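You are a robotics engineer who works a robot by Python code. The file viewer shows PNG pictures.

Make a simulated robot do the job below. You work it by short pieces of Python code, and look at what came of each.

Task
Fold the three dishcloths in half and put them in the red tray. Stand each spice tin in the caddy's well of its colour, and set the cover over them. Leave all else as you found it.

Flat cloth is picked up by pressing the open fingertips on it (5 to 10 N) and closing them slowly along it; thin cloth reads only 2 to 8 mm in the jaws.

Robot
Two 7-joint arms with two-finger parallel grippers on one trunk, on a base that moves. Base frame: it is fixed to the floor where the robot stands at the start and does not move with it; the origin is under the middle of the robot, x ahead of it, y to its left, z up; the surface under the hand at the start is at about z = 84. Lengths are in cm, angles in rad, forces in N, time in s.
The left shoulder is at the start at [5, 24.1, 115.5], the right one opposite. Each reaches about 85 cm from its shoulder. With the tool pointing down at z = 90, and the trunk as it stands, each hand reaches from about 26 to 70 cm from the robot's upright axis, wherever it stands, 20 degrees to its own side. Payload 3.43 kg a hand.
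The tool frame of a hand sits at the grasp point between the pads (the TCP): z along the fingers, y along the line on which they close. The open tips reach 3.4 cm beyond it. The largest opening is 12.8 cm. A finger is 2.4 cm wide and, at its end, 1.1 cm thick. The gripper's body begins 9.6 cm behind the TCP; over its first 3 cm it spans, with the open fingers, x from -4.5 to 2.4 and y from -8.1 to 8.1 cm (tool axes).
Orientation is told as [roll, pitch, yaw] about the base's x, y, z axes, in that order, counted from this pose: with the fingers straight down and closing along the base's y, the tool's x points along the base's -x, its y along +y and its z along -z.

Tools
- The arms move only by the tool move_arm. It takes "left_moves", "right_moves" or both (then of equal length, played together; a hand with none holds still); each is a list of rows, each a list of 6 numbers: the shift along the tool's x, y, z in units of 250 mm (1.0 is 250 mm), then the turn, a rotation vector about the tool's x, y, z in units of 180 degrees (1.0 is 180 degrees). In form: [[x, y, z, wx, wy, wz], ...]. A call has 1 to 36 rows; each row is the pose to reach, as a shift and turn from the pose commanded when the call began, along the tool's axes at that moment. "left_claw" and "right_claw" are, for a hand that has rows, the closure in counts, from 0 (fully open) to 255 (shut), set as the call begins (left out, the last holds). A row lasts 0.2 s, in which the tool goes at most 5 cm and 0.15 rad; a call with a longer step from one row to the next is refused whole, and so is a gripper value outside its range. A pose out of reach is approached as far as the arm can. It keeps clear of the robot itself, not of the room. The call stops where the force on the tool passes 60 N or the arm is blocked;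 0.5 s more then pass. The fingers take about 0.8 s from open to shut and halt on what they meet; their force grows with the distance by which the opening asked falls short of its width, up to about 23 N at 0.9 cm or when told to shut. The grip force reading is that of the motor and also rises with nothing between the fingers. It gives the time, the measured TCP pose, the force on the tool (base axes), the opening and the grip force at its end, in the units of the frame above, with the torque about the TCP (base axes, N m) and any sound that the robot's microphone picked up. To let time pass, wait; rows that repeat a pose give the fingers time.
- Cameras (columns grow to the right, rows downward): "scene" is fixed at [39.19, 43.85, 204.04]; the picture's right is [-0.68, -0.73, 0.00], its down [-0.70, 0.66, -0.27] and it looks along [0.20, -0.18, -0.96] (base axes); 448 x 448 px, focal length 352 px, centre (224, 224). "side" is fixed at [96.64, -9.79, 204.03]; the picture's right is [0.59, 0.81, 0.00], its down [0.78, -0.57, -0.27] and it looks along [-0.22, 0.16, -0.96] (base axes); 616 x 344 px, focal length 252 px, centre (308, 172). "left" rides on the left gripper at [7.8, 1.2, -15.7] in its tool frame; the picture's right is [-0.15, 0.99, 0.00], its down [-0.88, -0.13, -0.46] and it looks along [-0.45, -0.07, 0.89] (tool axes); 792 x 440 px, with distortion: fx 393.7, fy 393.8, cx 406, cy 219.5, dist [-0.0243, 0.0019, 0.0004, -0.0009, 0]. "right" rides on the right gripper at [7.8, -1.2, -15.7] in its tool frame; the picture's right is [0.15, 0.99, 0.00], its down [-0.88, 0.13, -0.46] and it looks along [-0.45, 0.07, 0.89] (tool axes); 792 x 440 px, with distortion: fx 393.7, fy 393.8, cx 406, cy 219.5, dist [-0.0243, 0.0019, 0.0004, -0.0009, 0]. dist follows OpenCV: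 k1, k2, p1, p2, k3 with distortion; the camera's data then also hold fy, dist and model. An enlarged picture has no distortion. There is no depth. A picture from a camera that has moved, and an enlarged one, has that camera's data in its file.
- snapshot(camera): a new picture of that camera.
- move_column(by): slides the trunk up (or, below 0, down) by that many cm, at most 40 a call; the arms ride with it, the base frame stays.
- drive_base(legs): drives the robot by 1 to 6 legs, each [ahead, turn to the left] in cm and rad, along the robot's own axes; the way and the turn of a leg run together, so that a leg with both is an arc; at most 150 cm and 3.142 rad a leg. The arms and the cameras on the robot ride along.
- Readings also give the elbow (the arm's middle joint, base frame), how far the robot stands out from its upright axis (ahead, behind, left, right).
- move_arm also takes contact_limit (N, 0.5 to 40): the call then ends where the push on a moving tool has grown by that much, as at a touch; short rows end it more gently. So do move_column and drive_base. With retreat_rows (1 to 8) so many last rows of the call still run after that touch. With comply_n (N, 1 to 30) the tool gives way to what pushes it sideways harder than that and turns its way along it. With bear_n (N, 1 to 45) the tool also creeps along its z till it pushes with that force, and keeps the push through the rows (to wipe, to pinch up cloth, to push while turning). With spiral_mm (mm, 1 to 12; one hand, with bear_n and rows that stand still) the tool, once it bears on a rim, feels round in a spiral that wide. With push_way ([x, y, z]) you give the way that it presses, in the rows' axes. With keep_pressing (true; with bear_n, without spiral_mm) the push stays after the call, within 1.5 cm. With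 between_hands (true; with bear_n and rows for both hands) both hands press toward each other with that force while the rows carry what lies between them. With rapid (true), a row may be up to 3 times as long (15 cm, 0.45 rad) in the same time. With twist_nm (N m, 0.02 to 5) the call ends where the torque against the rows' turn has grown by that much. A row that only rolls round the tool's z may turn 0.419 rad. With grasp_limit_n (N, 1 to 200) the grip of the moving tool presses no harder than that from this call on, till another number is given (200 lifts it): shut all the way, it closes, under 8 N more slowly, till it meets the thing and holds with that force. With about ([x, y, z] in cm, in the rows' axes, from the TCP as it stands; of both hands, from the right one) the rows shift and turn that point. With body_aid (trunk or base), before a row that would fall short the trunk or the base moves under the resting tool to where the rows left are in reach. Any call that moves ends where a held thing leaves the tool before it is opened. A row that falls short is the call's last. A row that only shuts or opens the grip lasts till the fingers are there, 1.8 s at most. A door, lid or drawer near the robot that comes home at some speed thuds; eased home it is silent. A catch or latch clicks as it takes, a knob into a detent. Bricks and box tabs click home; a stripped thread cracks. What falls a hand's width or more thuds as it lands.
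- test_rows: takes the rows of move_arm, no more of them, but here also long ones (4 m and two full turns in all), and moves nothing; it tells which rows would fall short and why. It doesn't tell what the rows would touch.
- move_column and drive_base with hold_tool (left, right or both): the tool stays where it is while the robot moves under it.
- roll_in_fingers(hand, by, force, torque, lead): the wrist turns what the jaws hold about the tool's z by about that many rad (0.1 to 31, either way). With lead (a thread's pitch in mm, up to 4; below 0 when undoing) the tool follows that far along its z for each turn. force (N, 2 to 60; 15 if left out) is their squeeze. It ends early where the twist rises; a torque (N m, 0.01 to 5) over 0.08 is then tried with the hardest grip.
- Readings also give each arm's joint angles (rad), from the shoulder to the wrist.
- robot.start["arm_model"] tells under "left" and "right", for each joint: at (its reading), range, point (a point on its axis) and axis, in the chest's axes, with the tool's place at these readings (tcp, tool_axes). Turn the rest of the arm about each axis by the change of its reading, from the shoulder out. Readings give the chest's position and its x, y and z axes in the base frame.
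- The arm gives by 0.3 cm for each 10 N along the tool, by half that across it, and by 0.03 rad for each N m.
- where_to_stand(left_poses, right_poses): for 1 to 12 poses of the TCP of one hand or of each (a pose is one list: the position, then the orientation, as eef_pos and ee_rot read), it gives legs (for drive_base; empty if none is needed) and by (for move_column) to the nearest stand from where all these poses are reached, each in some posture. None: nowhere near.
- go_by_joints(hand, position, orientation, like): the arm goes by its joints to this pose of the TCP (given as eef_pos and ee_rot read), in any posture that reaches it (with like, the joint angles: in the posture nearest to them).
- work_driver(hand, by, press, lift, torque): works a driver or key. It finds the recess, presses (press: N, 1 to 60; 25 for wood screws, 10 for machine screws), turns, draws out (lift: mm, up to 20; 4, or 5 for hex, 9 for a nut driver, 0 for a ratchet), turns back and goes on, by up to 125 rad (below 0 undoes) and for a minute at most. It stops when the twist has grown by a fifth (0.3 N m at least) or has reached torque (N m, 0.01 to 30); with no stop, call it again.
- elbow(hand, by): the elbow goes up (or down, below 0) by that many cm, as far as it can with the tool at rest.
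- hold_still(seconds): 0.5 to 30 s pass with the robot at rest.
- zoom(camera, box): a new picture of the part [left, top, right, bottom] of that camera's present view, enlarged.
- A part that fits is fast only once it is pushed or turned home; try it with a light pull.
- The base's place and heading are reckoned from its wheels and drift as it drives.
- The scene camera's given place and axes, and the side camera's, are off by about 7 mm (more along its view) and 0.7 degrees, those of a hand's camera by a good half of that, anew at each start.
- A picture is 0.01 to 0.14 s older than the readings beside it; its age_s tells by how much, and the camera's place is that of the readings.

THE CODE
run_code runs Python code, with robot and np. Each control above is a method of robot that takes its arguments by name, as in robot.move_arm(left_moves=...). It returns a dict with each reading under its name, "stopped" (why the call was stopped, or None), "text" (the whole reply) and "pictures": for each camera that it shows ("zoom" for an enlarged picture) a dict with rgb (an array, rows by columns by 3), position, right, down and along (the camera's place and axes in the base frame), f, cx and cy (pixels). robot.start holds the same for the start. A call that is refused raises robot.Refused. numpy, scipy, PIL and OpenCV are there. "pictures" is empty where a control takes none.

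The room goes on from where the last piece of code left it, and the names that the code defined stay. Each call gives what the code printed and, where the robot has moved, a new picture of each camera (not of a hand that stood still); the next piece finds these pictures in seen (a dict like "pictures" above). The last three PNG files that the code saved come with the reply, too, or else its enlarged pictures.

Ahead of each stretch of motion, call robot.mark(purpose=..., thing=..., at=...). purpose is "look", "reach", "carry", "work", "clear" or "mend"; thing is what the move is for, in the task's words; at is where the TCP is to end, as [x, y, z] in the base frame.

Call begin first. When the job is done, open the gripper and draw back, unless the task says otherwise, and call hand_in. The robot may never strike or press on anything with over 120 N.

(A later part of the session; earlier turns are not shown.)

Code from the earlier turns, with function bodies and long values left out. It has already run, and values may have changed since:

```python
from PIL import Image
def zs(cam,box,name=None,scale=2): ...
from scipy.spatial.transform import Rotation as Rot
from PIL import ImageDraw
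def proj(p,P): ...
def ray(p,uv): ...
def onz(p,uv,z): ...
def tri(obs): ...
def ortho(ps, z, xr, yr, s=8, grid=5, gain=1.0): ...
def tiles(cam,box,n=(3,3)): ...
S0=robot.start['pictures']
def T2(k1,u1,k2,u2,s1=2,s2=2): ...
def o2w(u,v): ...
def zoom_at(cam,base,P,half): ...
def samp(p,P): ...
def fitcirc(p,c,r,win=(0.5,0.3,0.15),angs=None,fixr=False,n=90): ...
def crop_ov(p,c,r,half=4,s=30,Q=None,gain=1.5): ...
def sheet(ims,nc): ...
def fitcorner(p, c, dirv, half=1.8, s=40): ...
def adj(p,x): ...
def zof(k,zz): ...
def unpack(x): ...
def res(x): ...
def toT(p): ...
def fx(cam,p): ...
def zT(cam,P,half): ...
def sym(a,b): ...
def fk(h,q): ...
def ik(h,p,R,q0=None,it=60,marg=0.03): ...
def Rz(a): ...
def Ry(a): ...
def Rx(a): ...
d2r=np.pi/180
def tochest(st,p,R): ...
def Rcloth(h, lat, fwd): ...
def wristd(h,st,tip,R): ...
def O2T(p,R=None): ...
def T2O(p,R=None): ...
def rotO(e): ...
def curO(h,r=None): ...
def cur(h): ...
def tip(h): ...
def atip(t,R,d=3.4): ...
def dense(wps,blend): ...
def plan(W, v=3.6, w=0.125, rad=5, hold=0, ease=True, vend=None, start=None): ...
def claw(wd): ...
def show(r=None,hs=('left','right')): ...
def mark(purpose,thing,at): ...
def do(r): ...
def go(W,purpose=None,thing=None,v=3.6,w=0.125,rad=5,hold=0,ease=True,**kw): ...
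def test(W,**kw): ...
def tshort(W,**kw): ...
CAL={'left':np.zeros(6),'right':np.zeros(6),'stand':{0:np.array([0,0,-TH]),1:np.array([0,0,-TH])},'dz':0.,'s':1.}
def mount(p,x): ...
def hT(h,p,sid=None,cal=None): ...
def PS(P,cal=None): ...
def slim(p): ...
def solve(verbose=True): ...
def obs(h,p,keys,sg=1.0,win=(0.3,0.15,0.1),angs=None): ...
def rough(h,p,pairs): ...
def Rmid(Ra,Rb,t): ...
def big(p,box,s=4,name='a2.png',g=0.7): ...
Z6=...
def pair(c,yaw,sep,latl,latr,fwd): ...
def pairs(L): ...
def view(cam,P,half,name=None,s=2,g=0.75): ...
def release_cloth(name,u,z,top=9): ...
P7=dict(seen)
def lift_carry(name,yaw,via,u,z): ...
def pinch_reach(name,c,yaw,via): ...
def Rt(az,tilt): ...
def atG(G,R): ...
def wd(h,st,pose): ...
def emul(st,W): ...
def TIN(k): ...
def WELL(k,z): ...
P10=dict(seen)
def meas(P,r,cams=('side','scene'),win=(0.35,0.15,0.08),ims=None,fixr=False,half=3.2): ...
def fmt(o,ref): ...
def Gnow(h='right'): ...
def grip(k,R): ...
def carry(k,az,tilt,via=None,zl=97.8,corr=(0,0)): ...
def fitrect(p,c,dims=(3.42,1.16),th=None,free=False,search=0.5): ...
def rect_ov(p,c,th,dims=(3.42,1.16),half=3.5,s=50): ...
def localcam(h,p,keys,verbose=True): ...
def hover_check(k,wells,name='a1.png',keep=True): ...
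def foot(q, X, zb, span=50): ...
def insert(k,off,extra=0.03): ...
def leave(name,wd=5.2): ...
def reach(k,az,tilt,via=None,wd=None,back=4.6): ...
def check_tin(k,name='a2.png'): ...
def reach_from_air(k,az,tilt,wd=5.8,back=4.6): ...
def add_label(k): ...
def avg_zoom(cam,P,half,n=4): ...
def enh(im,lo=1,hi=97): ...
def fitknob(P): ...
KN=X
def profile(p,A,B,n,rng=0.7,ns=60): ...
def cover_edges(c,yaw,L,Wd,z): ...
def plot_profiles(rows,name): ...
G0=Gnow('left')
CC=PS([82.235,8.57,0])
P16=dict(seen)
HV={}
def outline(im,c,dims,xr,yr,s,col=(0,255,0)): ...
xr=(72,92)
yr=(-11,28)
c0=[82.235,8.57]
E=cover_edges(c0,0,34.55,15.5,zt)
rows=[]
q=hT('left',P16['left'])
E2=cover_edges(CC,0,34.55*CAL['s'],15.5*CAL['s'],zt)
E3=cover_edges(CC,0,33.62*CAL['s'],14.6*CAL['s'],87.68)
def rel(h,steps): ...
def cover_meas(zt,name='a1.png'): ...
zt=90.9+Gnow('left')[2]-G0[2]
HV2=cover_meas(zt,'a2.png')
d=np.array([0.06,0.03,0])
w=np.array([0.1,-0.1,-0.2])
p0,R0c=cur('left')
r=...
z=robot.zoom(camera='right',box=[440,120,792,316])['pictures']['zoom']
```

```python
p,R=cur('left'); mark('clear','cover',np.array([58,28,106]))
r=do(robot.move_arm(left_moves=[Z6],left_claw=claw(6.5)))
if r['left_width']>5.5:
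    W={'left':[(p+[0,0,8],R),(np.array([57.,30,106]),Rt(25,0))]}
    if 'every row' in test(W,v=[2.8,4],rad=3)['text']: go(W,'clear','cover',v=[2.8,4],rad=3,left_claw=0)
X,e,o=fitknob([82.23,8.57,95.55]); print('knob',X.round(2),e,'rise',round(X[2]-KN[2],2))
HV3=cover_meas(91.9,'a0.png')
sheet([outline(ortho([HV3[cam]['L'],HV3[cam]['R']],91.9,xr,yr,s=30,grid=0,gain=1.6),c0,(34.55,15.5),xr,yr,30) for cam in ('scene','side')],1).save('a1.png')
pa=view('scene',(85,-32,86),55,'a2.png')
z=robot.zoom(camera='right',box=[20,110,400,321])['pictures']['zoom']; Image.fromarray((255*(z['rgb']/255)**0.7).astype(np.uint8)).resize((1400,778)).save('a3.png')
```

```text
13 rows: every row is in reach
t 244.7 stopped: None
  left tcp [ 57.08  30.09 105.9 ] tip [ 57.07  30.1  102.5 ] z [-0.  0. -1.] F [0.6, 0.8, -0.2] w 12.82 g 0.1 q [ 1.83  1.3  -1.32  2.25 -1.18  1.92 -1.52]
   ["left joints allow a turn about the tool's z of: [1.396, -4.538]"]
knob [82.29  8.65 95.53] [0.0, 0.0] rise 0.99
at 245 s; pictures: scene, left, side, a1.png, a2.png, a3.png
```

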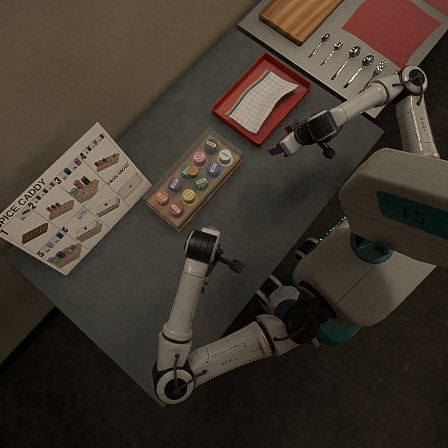

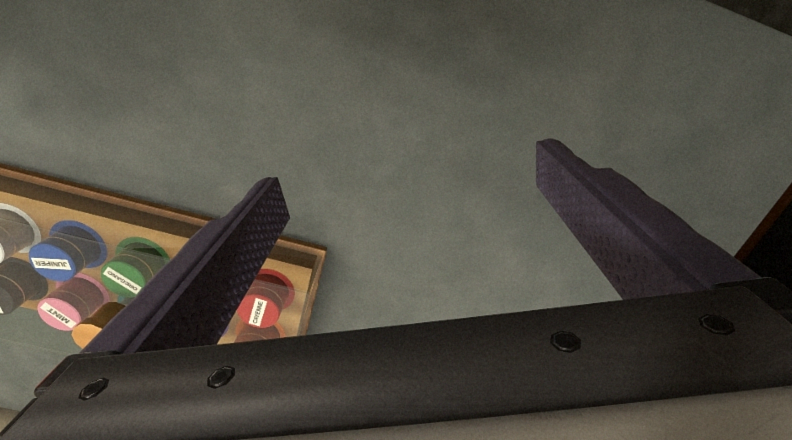

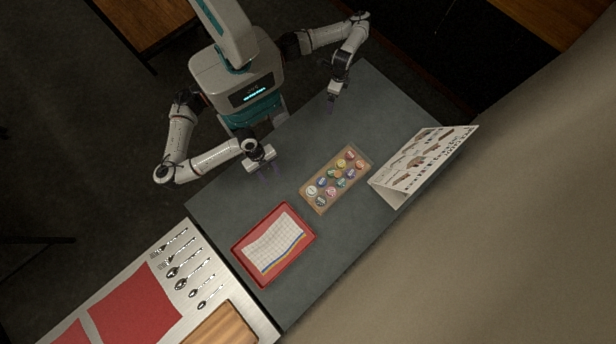

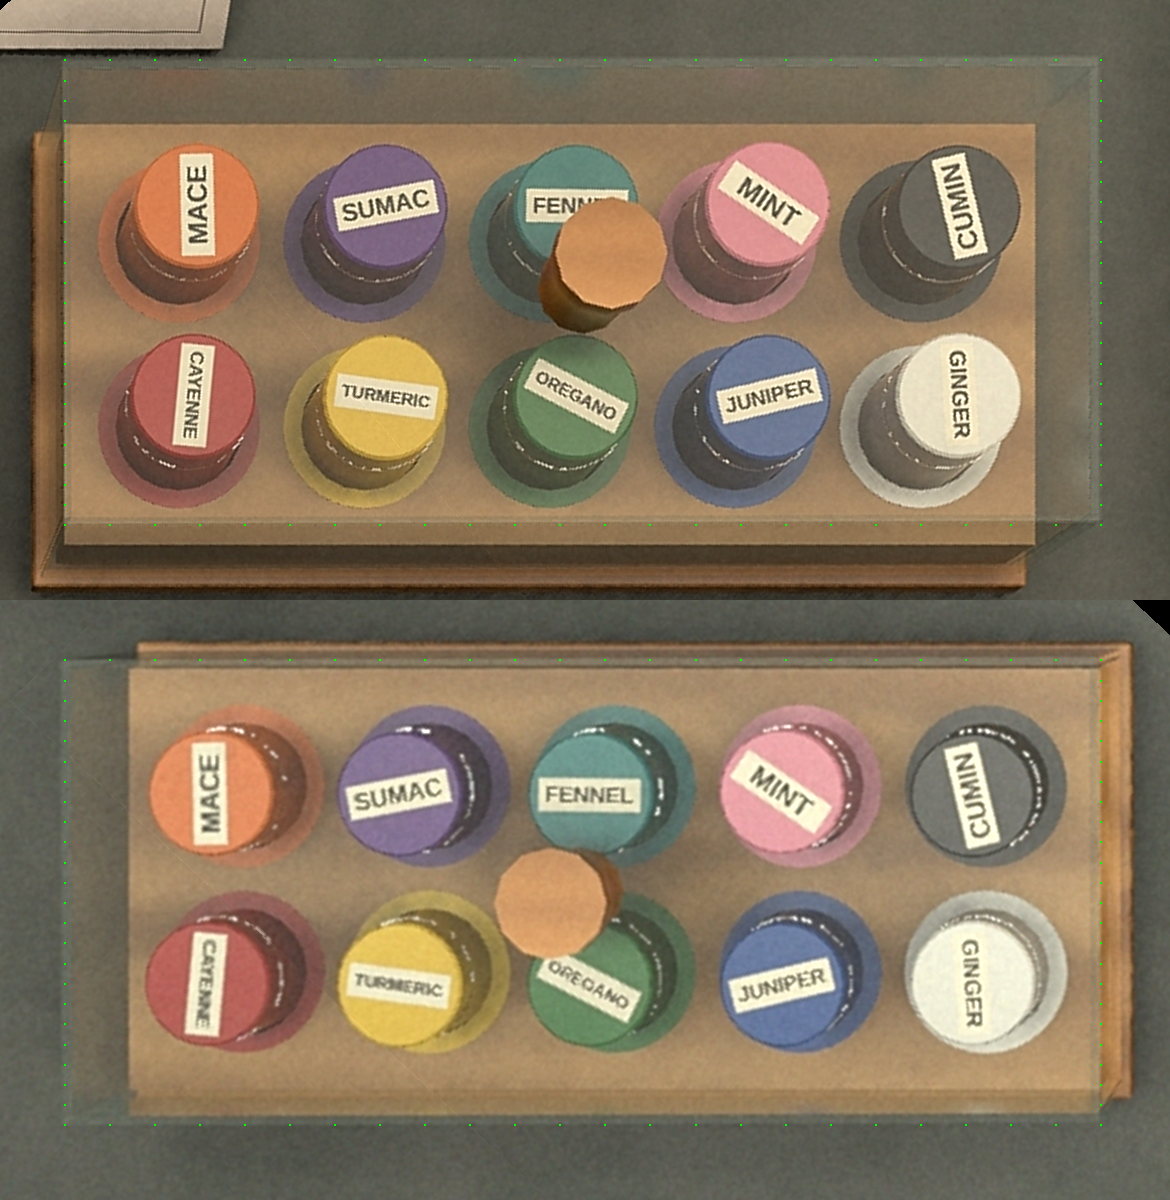

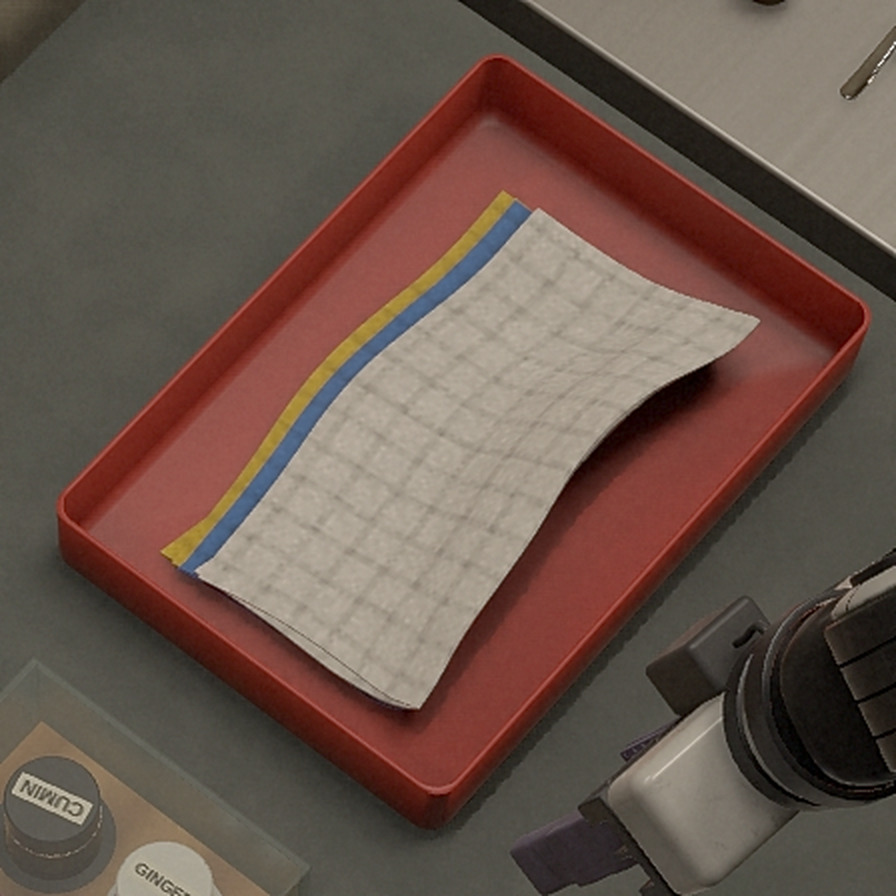

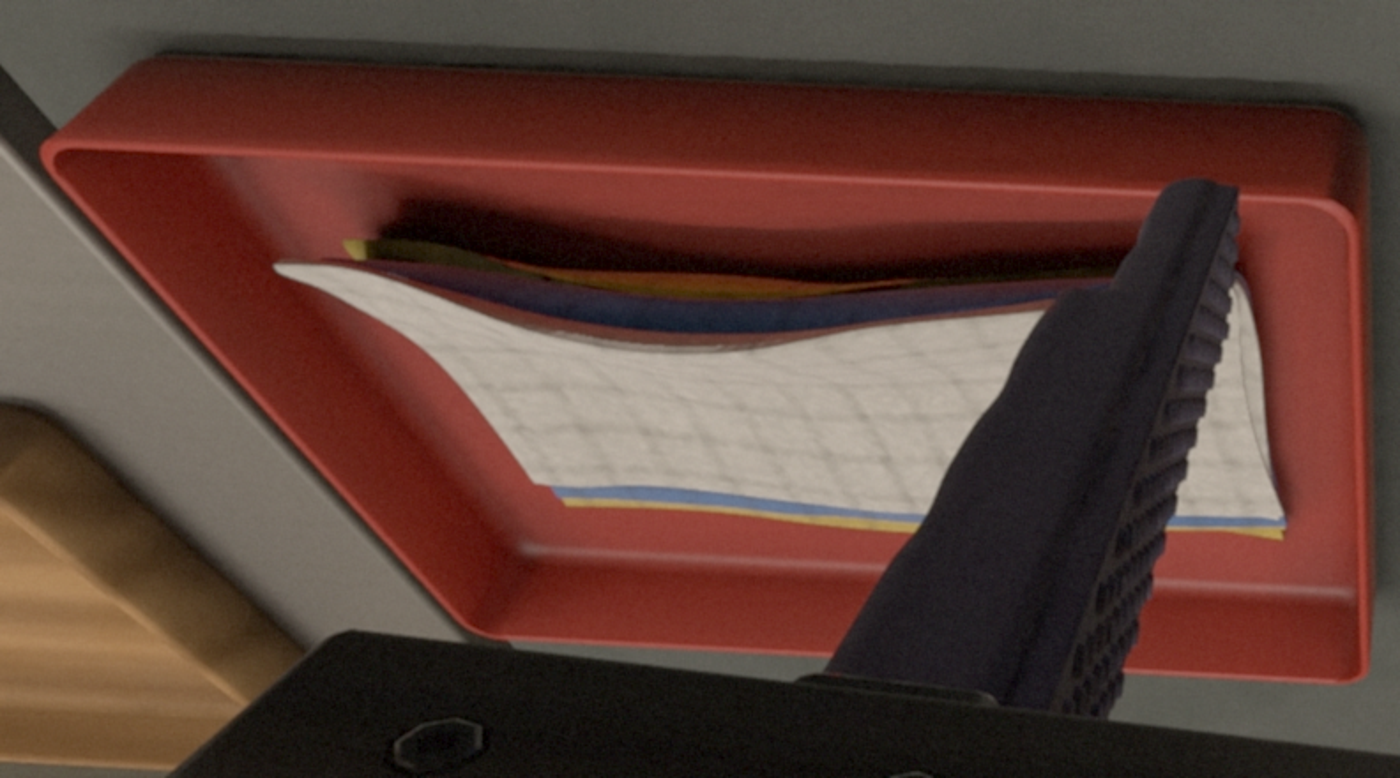

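```python
zq=hT('right',z); sc=792/1400
for nm,a,b in (('white fold corner R',(759,320),(274,268)),('white hem corner R',(538,208),(533,483)),('white hem corner L',(200,577),(1285,519)),('yellow hem R',(503,191),(567,505)),('white fold corner L',(418,708),(1238,275))):
    X,e=tri([(pa,np.array(a)/2),(zq,np.array(b)*sc)]); print(nm,X.round(1),e)
# fold edge profile: intersect hand rays with the side camera's outline
pb=zT('side',(85,-32,86),45)
for b in ((400,310),(520,335),(650,350),(780,345),(900,322),(1040,308)):
    best=None
    for zz in np.arange(85,91,0.05):
        X=onz(zq,np.array(b)*sc,zz); c=samp(pb,X[None])[0]
        if c[1]/c[0]<0.75: best=X; break
    print(b,None if best is None else best.round(1))
a=ortho(pb,86,(70,99),(-52,-14),s=28,grid=2,gain=1.3); a.save('a1.png')
```

```text
white fold corner R [ 77.3 -45.5  88. ] [0.02, 0.02]
white hem corner R [ 90.  -45.5  85.4] [0.0, 0.0]
white hem corner L [ 89.5 -19.3  85.7] [0.05, 0.05]
yellow hem R [ 92.1 -45.6  84.7] [0.03, 0.03]
white fold corner L [ 77.2 -19.9  86.8] [0.18, 0.18]
(400, 310) [ 81.9 -46.1  85. ]
(520, 335) [ 78.5 -38.9  88.9]
(650, 350) [ 78.8 -35.4  88.9]
(780, 345) [ 78.5 -31.9  88.7]
(900, 322) [ 78.1 -28.7  88.1]
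(1040, 308) [ 77.8 -25.   87.6]
at 245 s; pictures: a1.png
```

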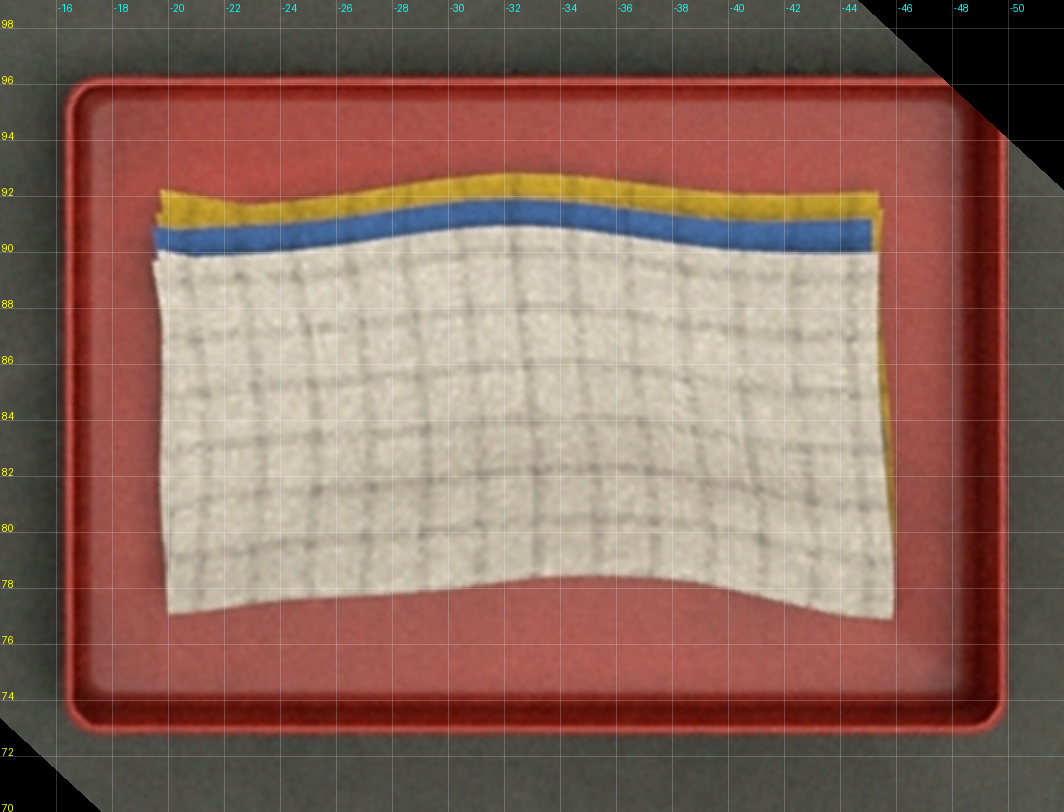

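```python
def onu(p,uv,u): d=ray(p,uv)[0]; return p['position']+d*(u-p['position'][0])/d[0]
print('yellow alone',tri([(hT('left',P7['left'],2),(422,152)),(fx('side',P7['side']),proj(fx('side',P7['side']),onz(zT('side',(86,-32,86),45),np.array((691,122))/2,85))[0])]))
pz=zT('side',(86,-32,86),45)
print('yellow alone L',tri([(hT('left',P7['left'],2),(422,152)),(pz,np.array((691,122))/2)]))
print('yellow alone R',tri([(hT('right',P7['right'],2),(388,198)),(pz,np.array((360,423))/2)]))
for nm,b,u in (('yellow R',(345,243),78.7),('yellow mid',(720,298),80.0),('blue R',(305,259),78.0),('blue mid',(700,332),79.3),('white mid',(690,350),78.7),('yellow 3/4',(1000,280),79.2),('blue 3/4',(1000,305),78.4)):
    print(nm,onu(zq,np.array(b)*sc,u).round(1))
ims=[Image.fromarray((255*(P['right']['rgb']/255)**0.6).astype(np.uint8)) for P in (P7,P10)]
sheet(ims,1).resize((1188,1320),Image.LANCZOS).save('a1.png')
```

```text
yellow alone (array([ 79.1179756 , -20.08138987,  84.85012666]), [0.03, 0.03])
yellow alone L (array([ 79.11897205, -20.07561401,  84.84417144]), [0.03, 0.03])
yellow alone R (array([ 79.18584719, -46.08041806,  85.47598118]), [0.12, 0.12])
yellow R [ 78.7 -45.7  85.5]
yellow mid [ 80.  -35.2  85.7]
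blue R [ 78.  -45.6  86.9]
blue mid [ 79.3 -34.7  87.7]
white mid [ 78.7 -34.3  89. ]
yellow 3/4 [ 79.2 -27.   85.2]
blue 3/4 [ 78.4 -26.3  87. ]
at 245 s; pictures: a1.png
```

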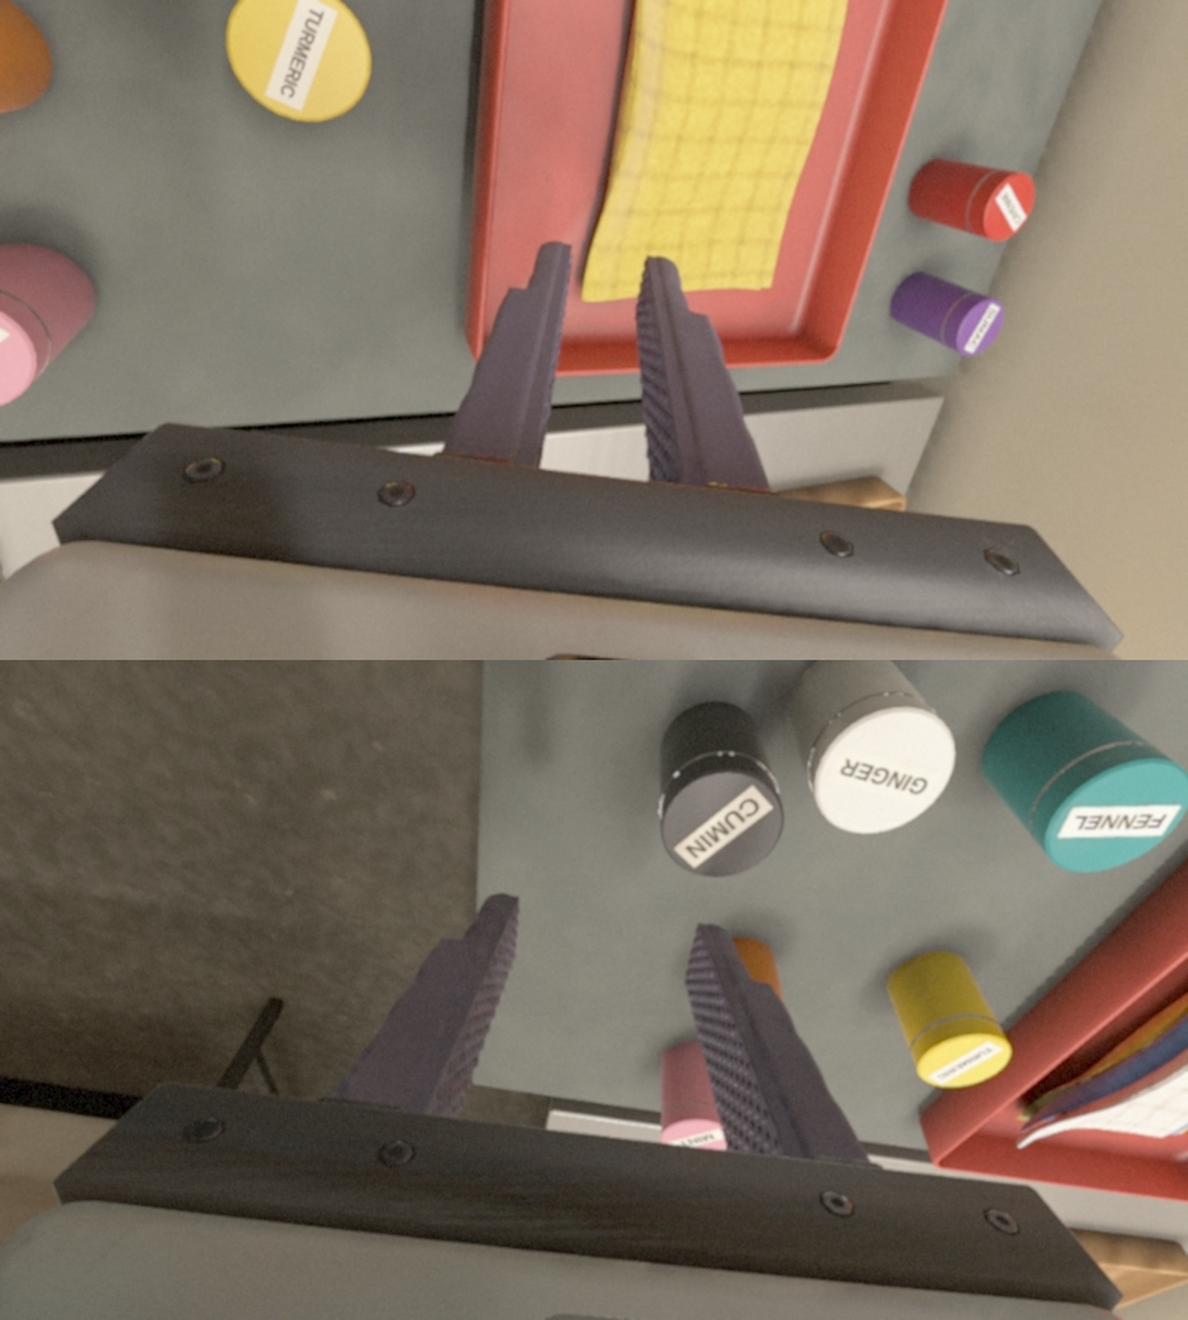

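```python
W={'right':[(np.array([55.,-20,106]),Rt(-8,8))]}
if 'every row' in test(W,v=3)['text']: go(W,'clear','spice tins',v=3,right_claw=0)
a=S0['scene']['rgb']; b=robot.snapshot(camera='scene')['pictures']['scene']['rgb']
Image.fromarray((255*(np.hstack([a,b])/255)**0.75).astype(np.uint8)).resize((1568,784),Image.LANCZOS).save('a1.png')
```

```text
6 rows: every row is in reach
t 246.4 stopped: None
  right tcp [ 54.99 -19.93 105.97] tip [ 55.48 -19.99 102.61] z [ 0.14 -0.02 -0.99] F [1.8, 0.3, -0.9] w 12.74 g 0.1 q [ 1.77  0.89 -1.28  2.19 -1.34  1.81 -1.82]
   ["right joints allow a turn about the tool's z of: [4.887, -1.222]"]
at 246 s; pictures: scene, right, side, a1.png
```

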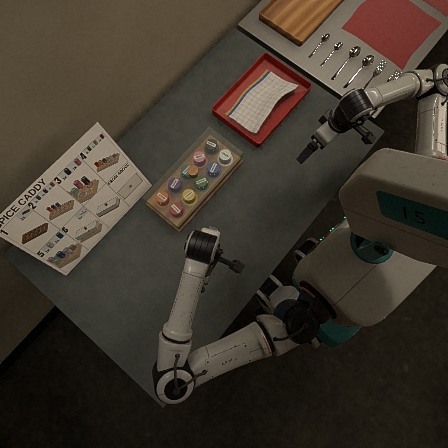

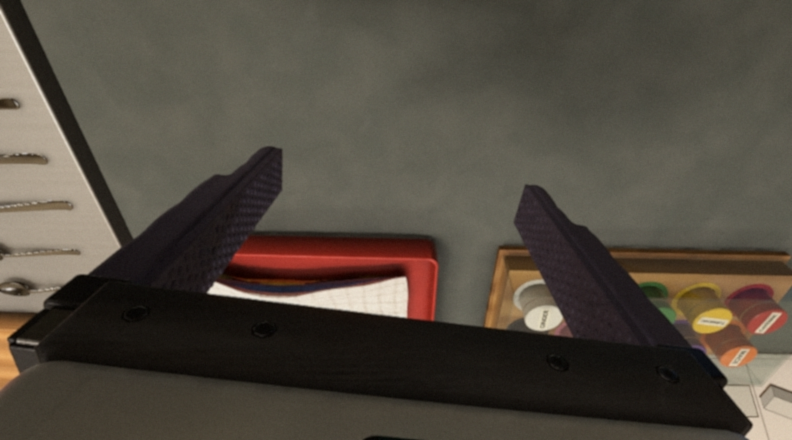

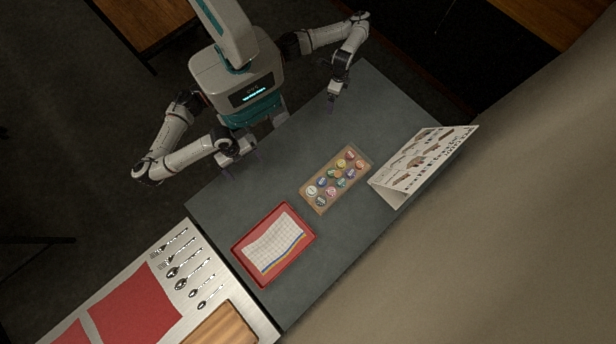

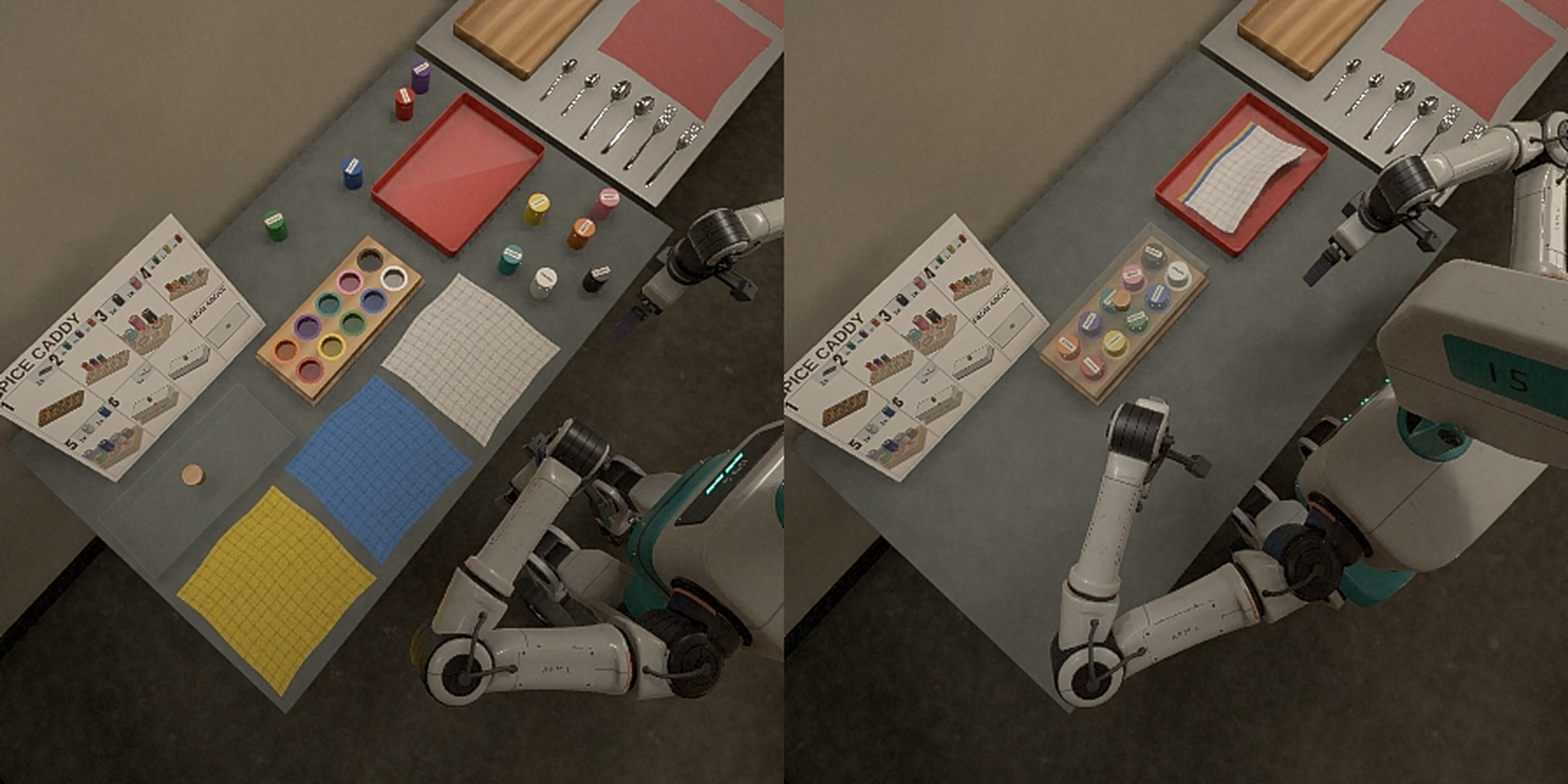

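Request:
hand_in()

```text
Handed in.
```

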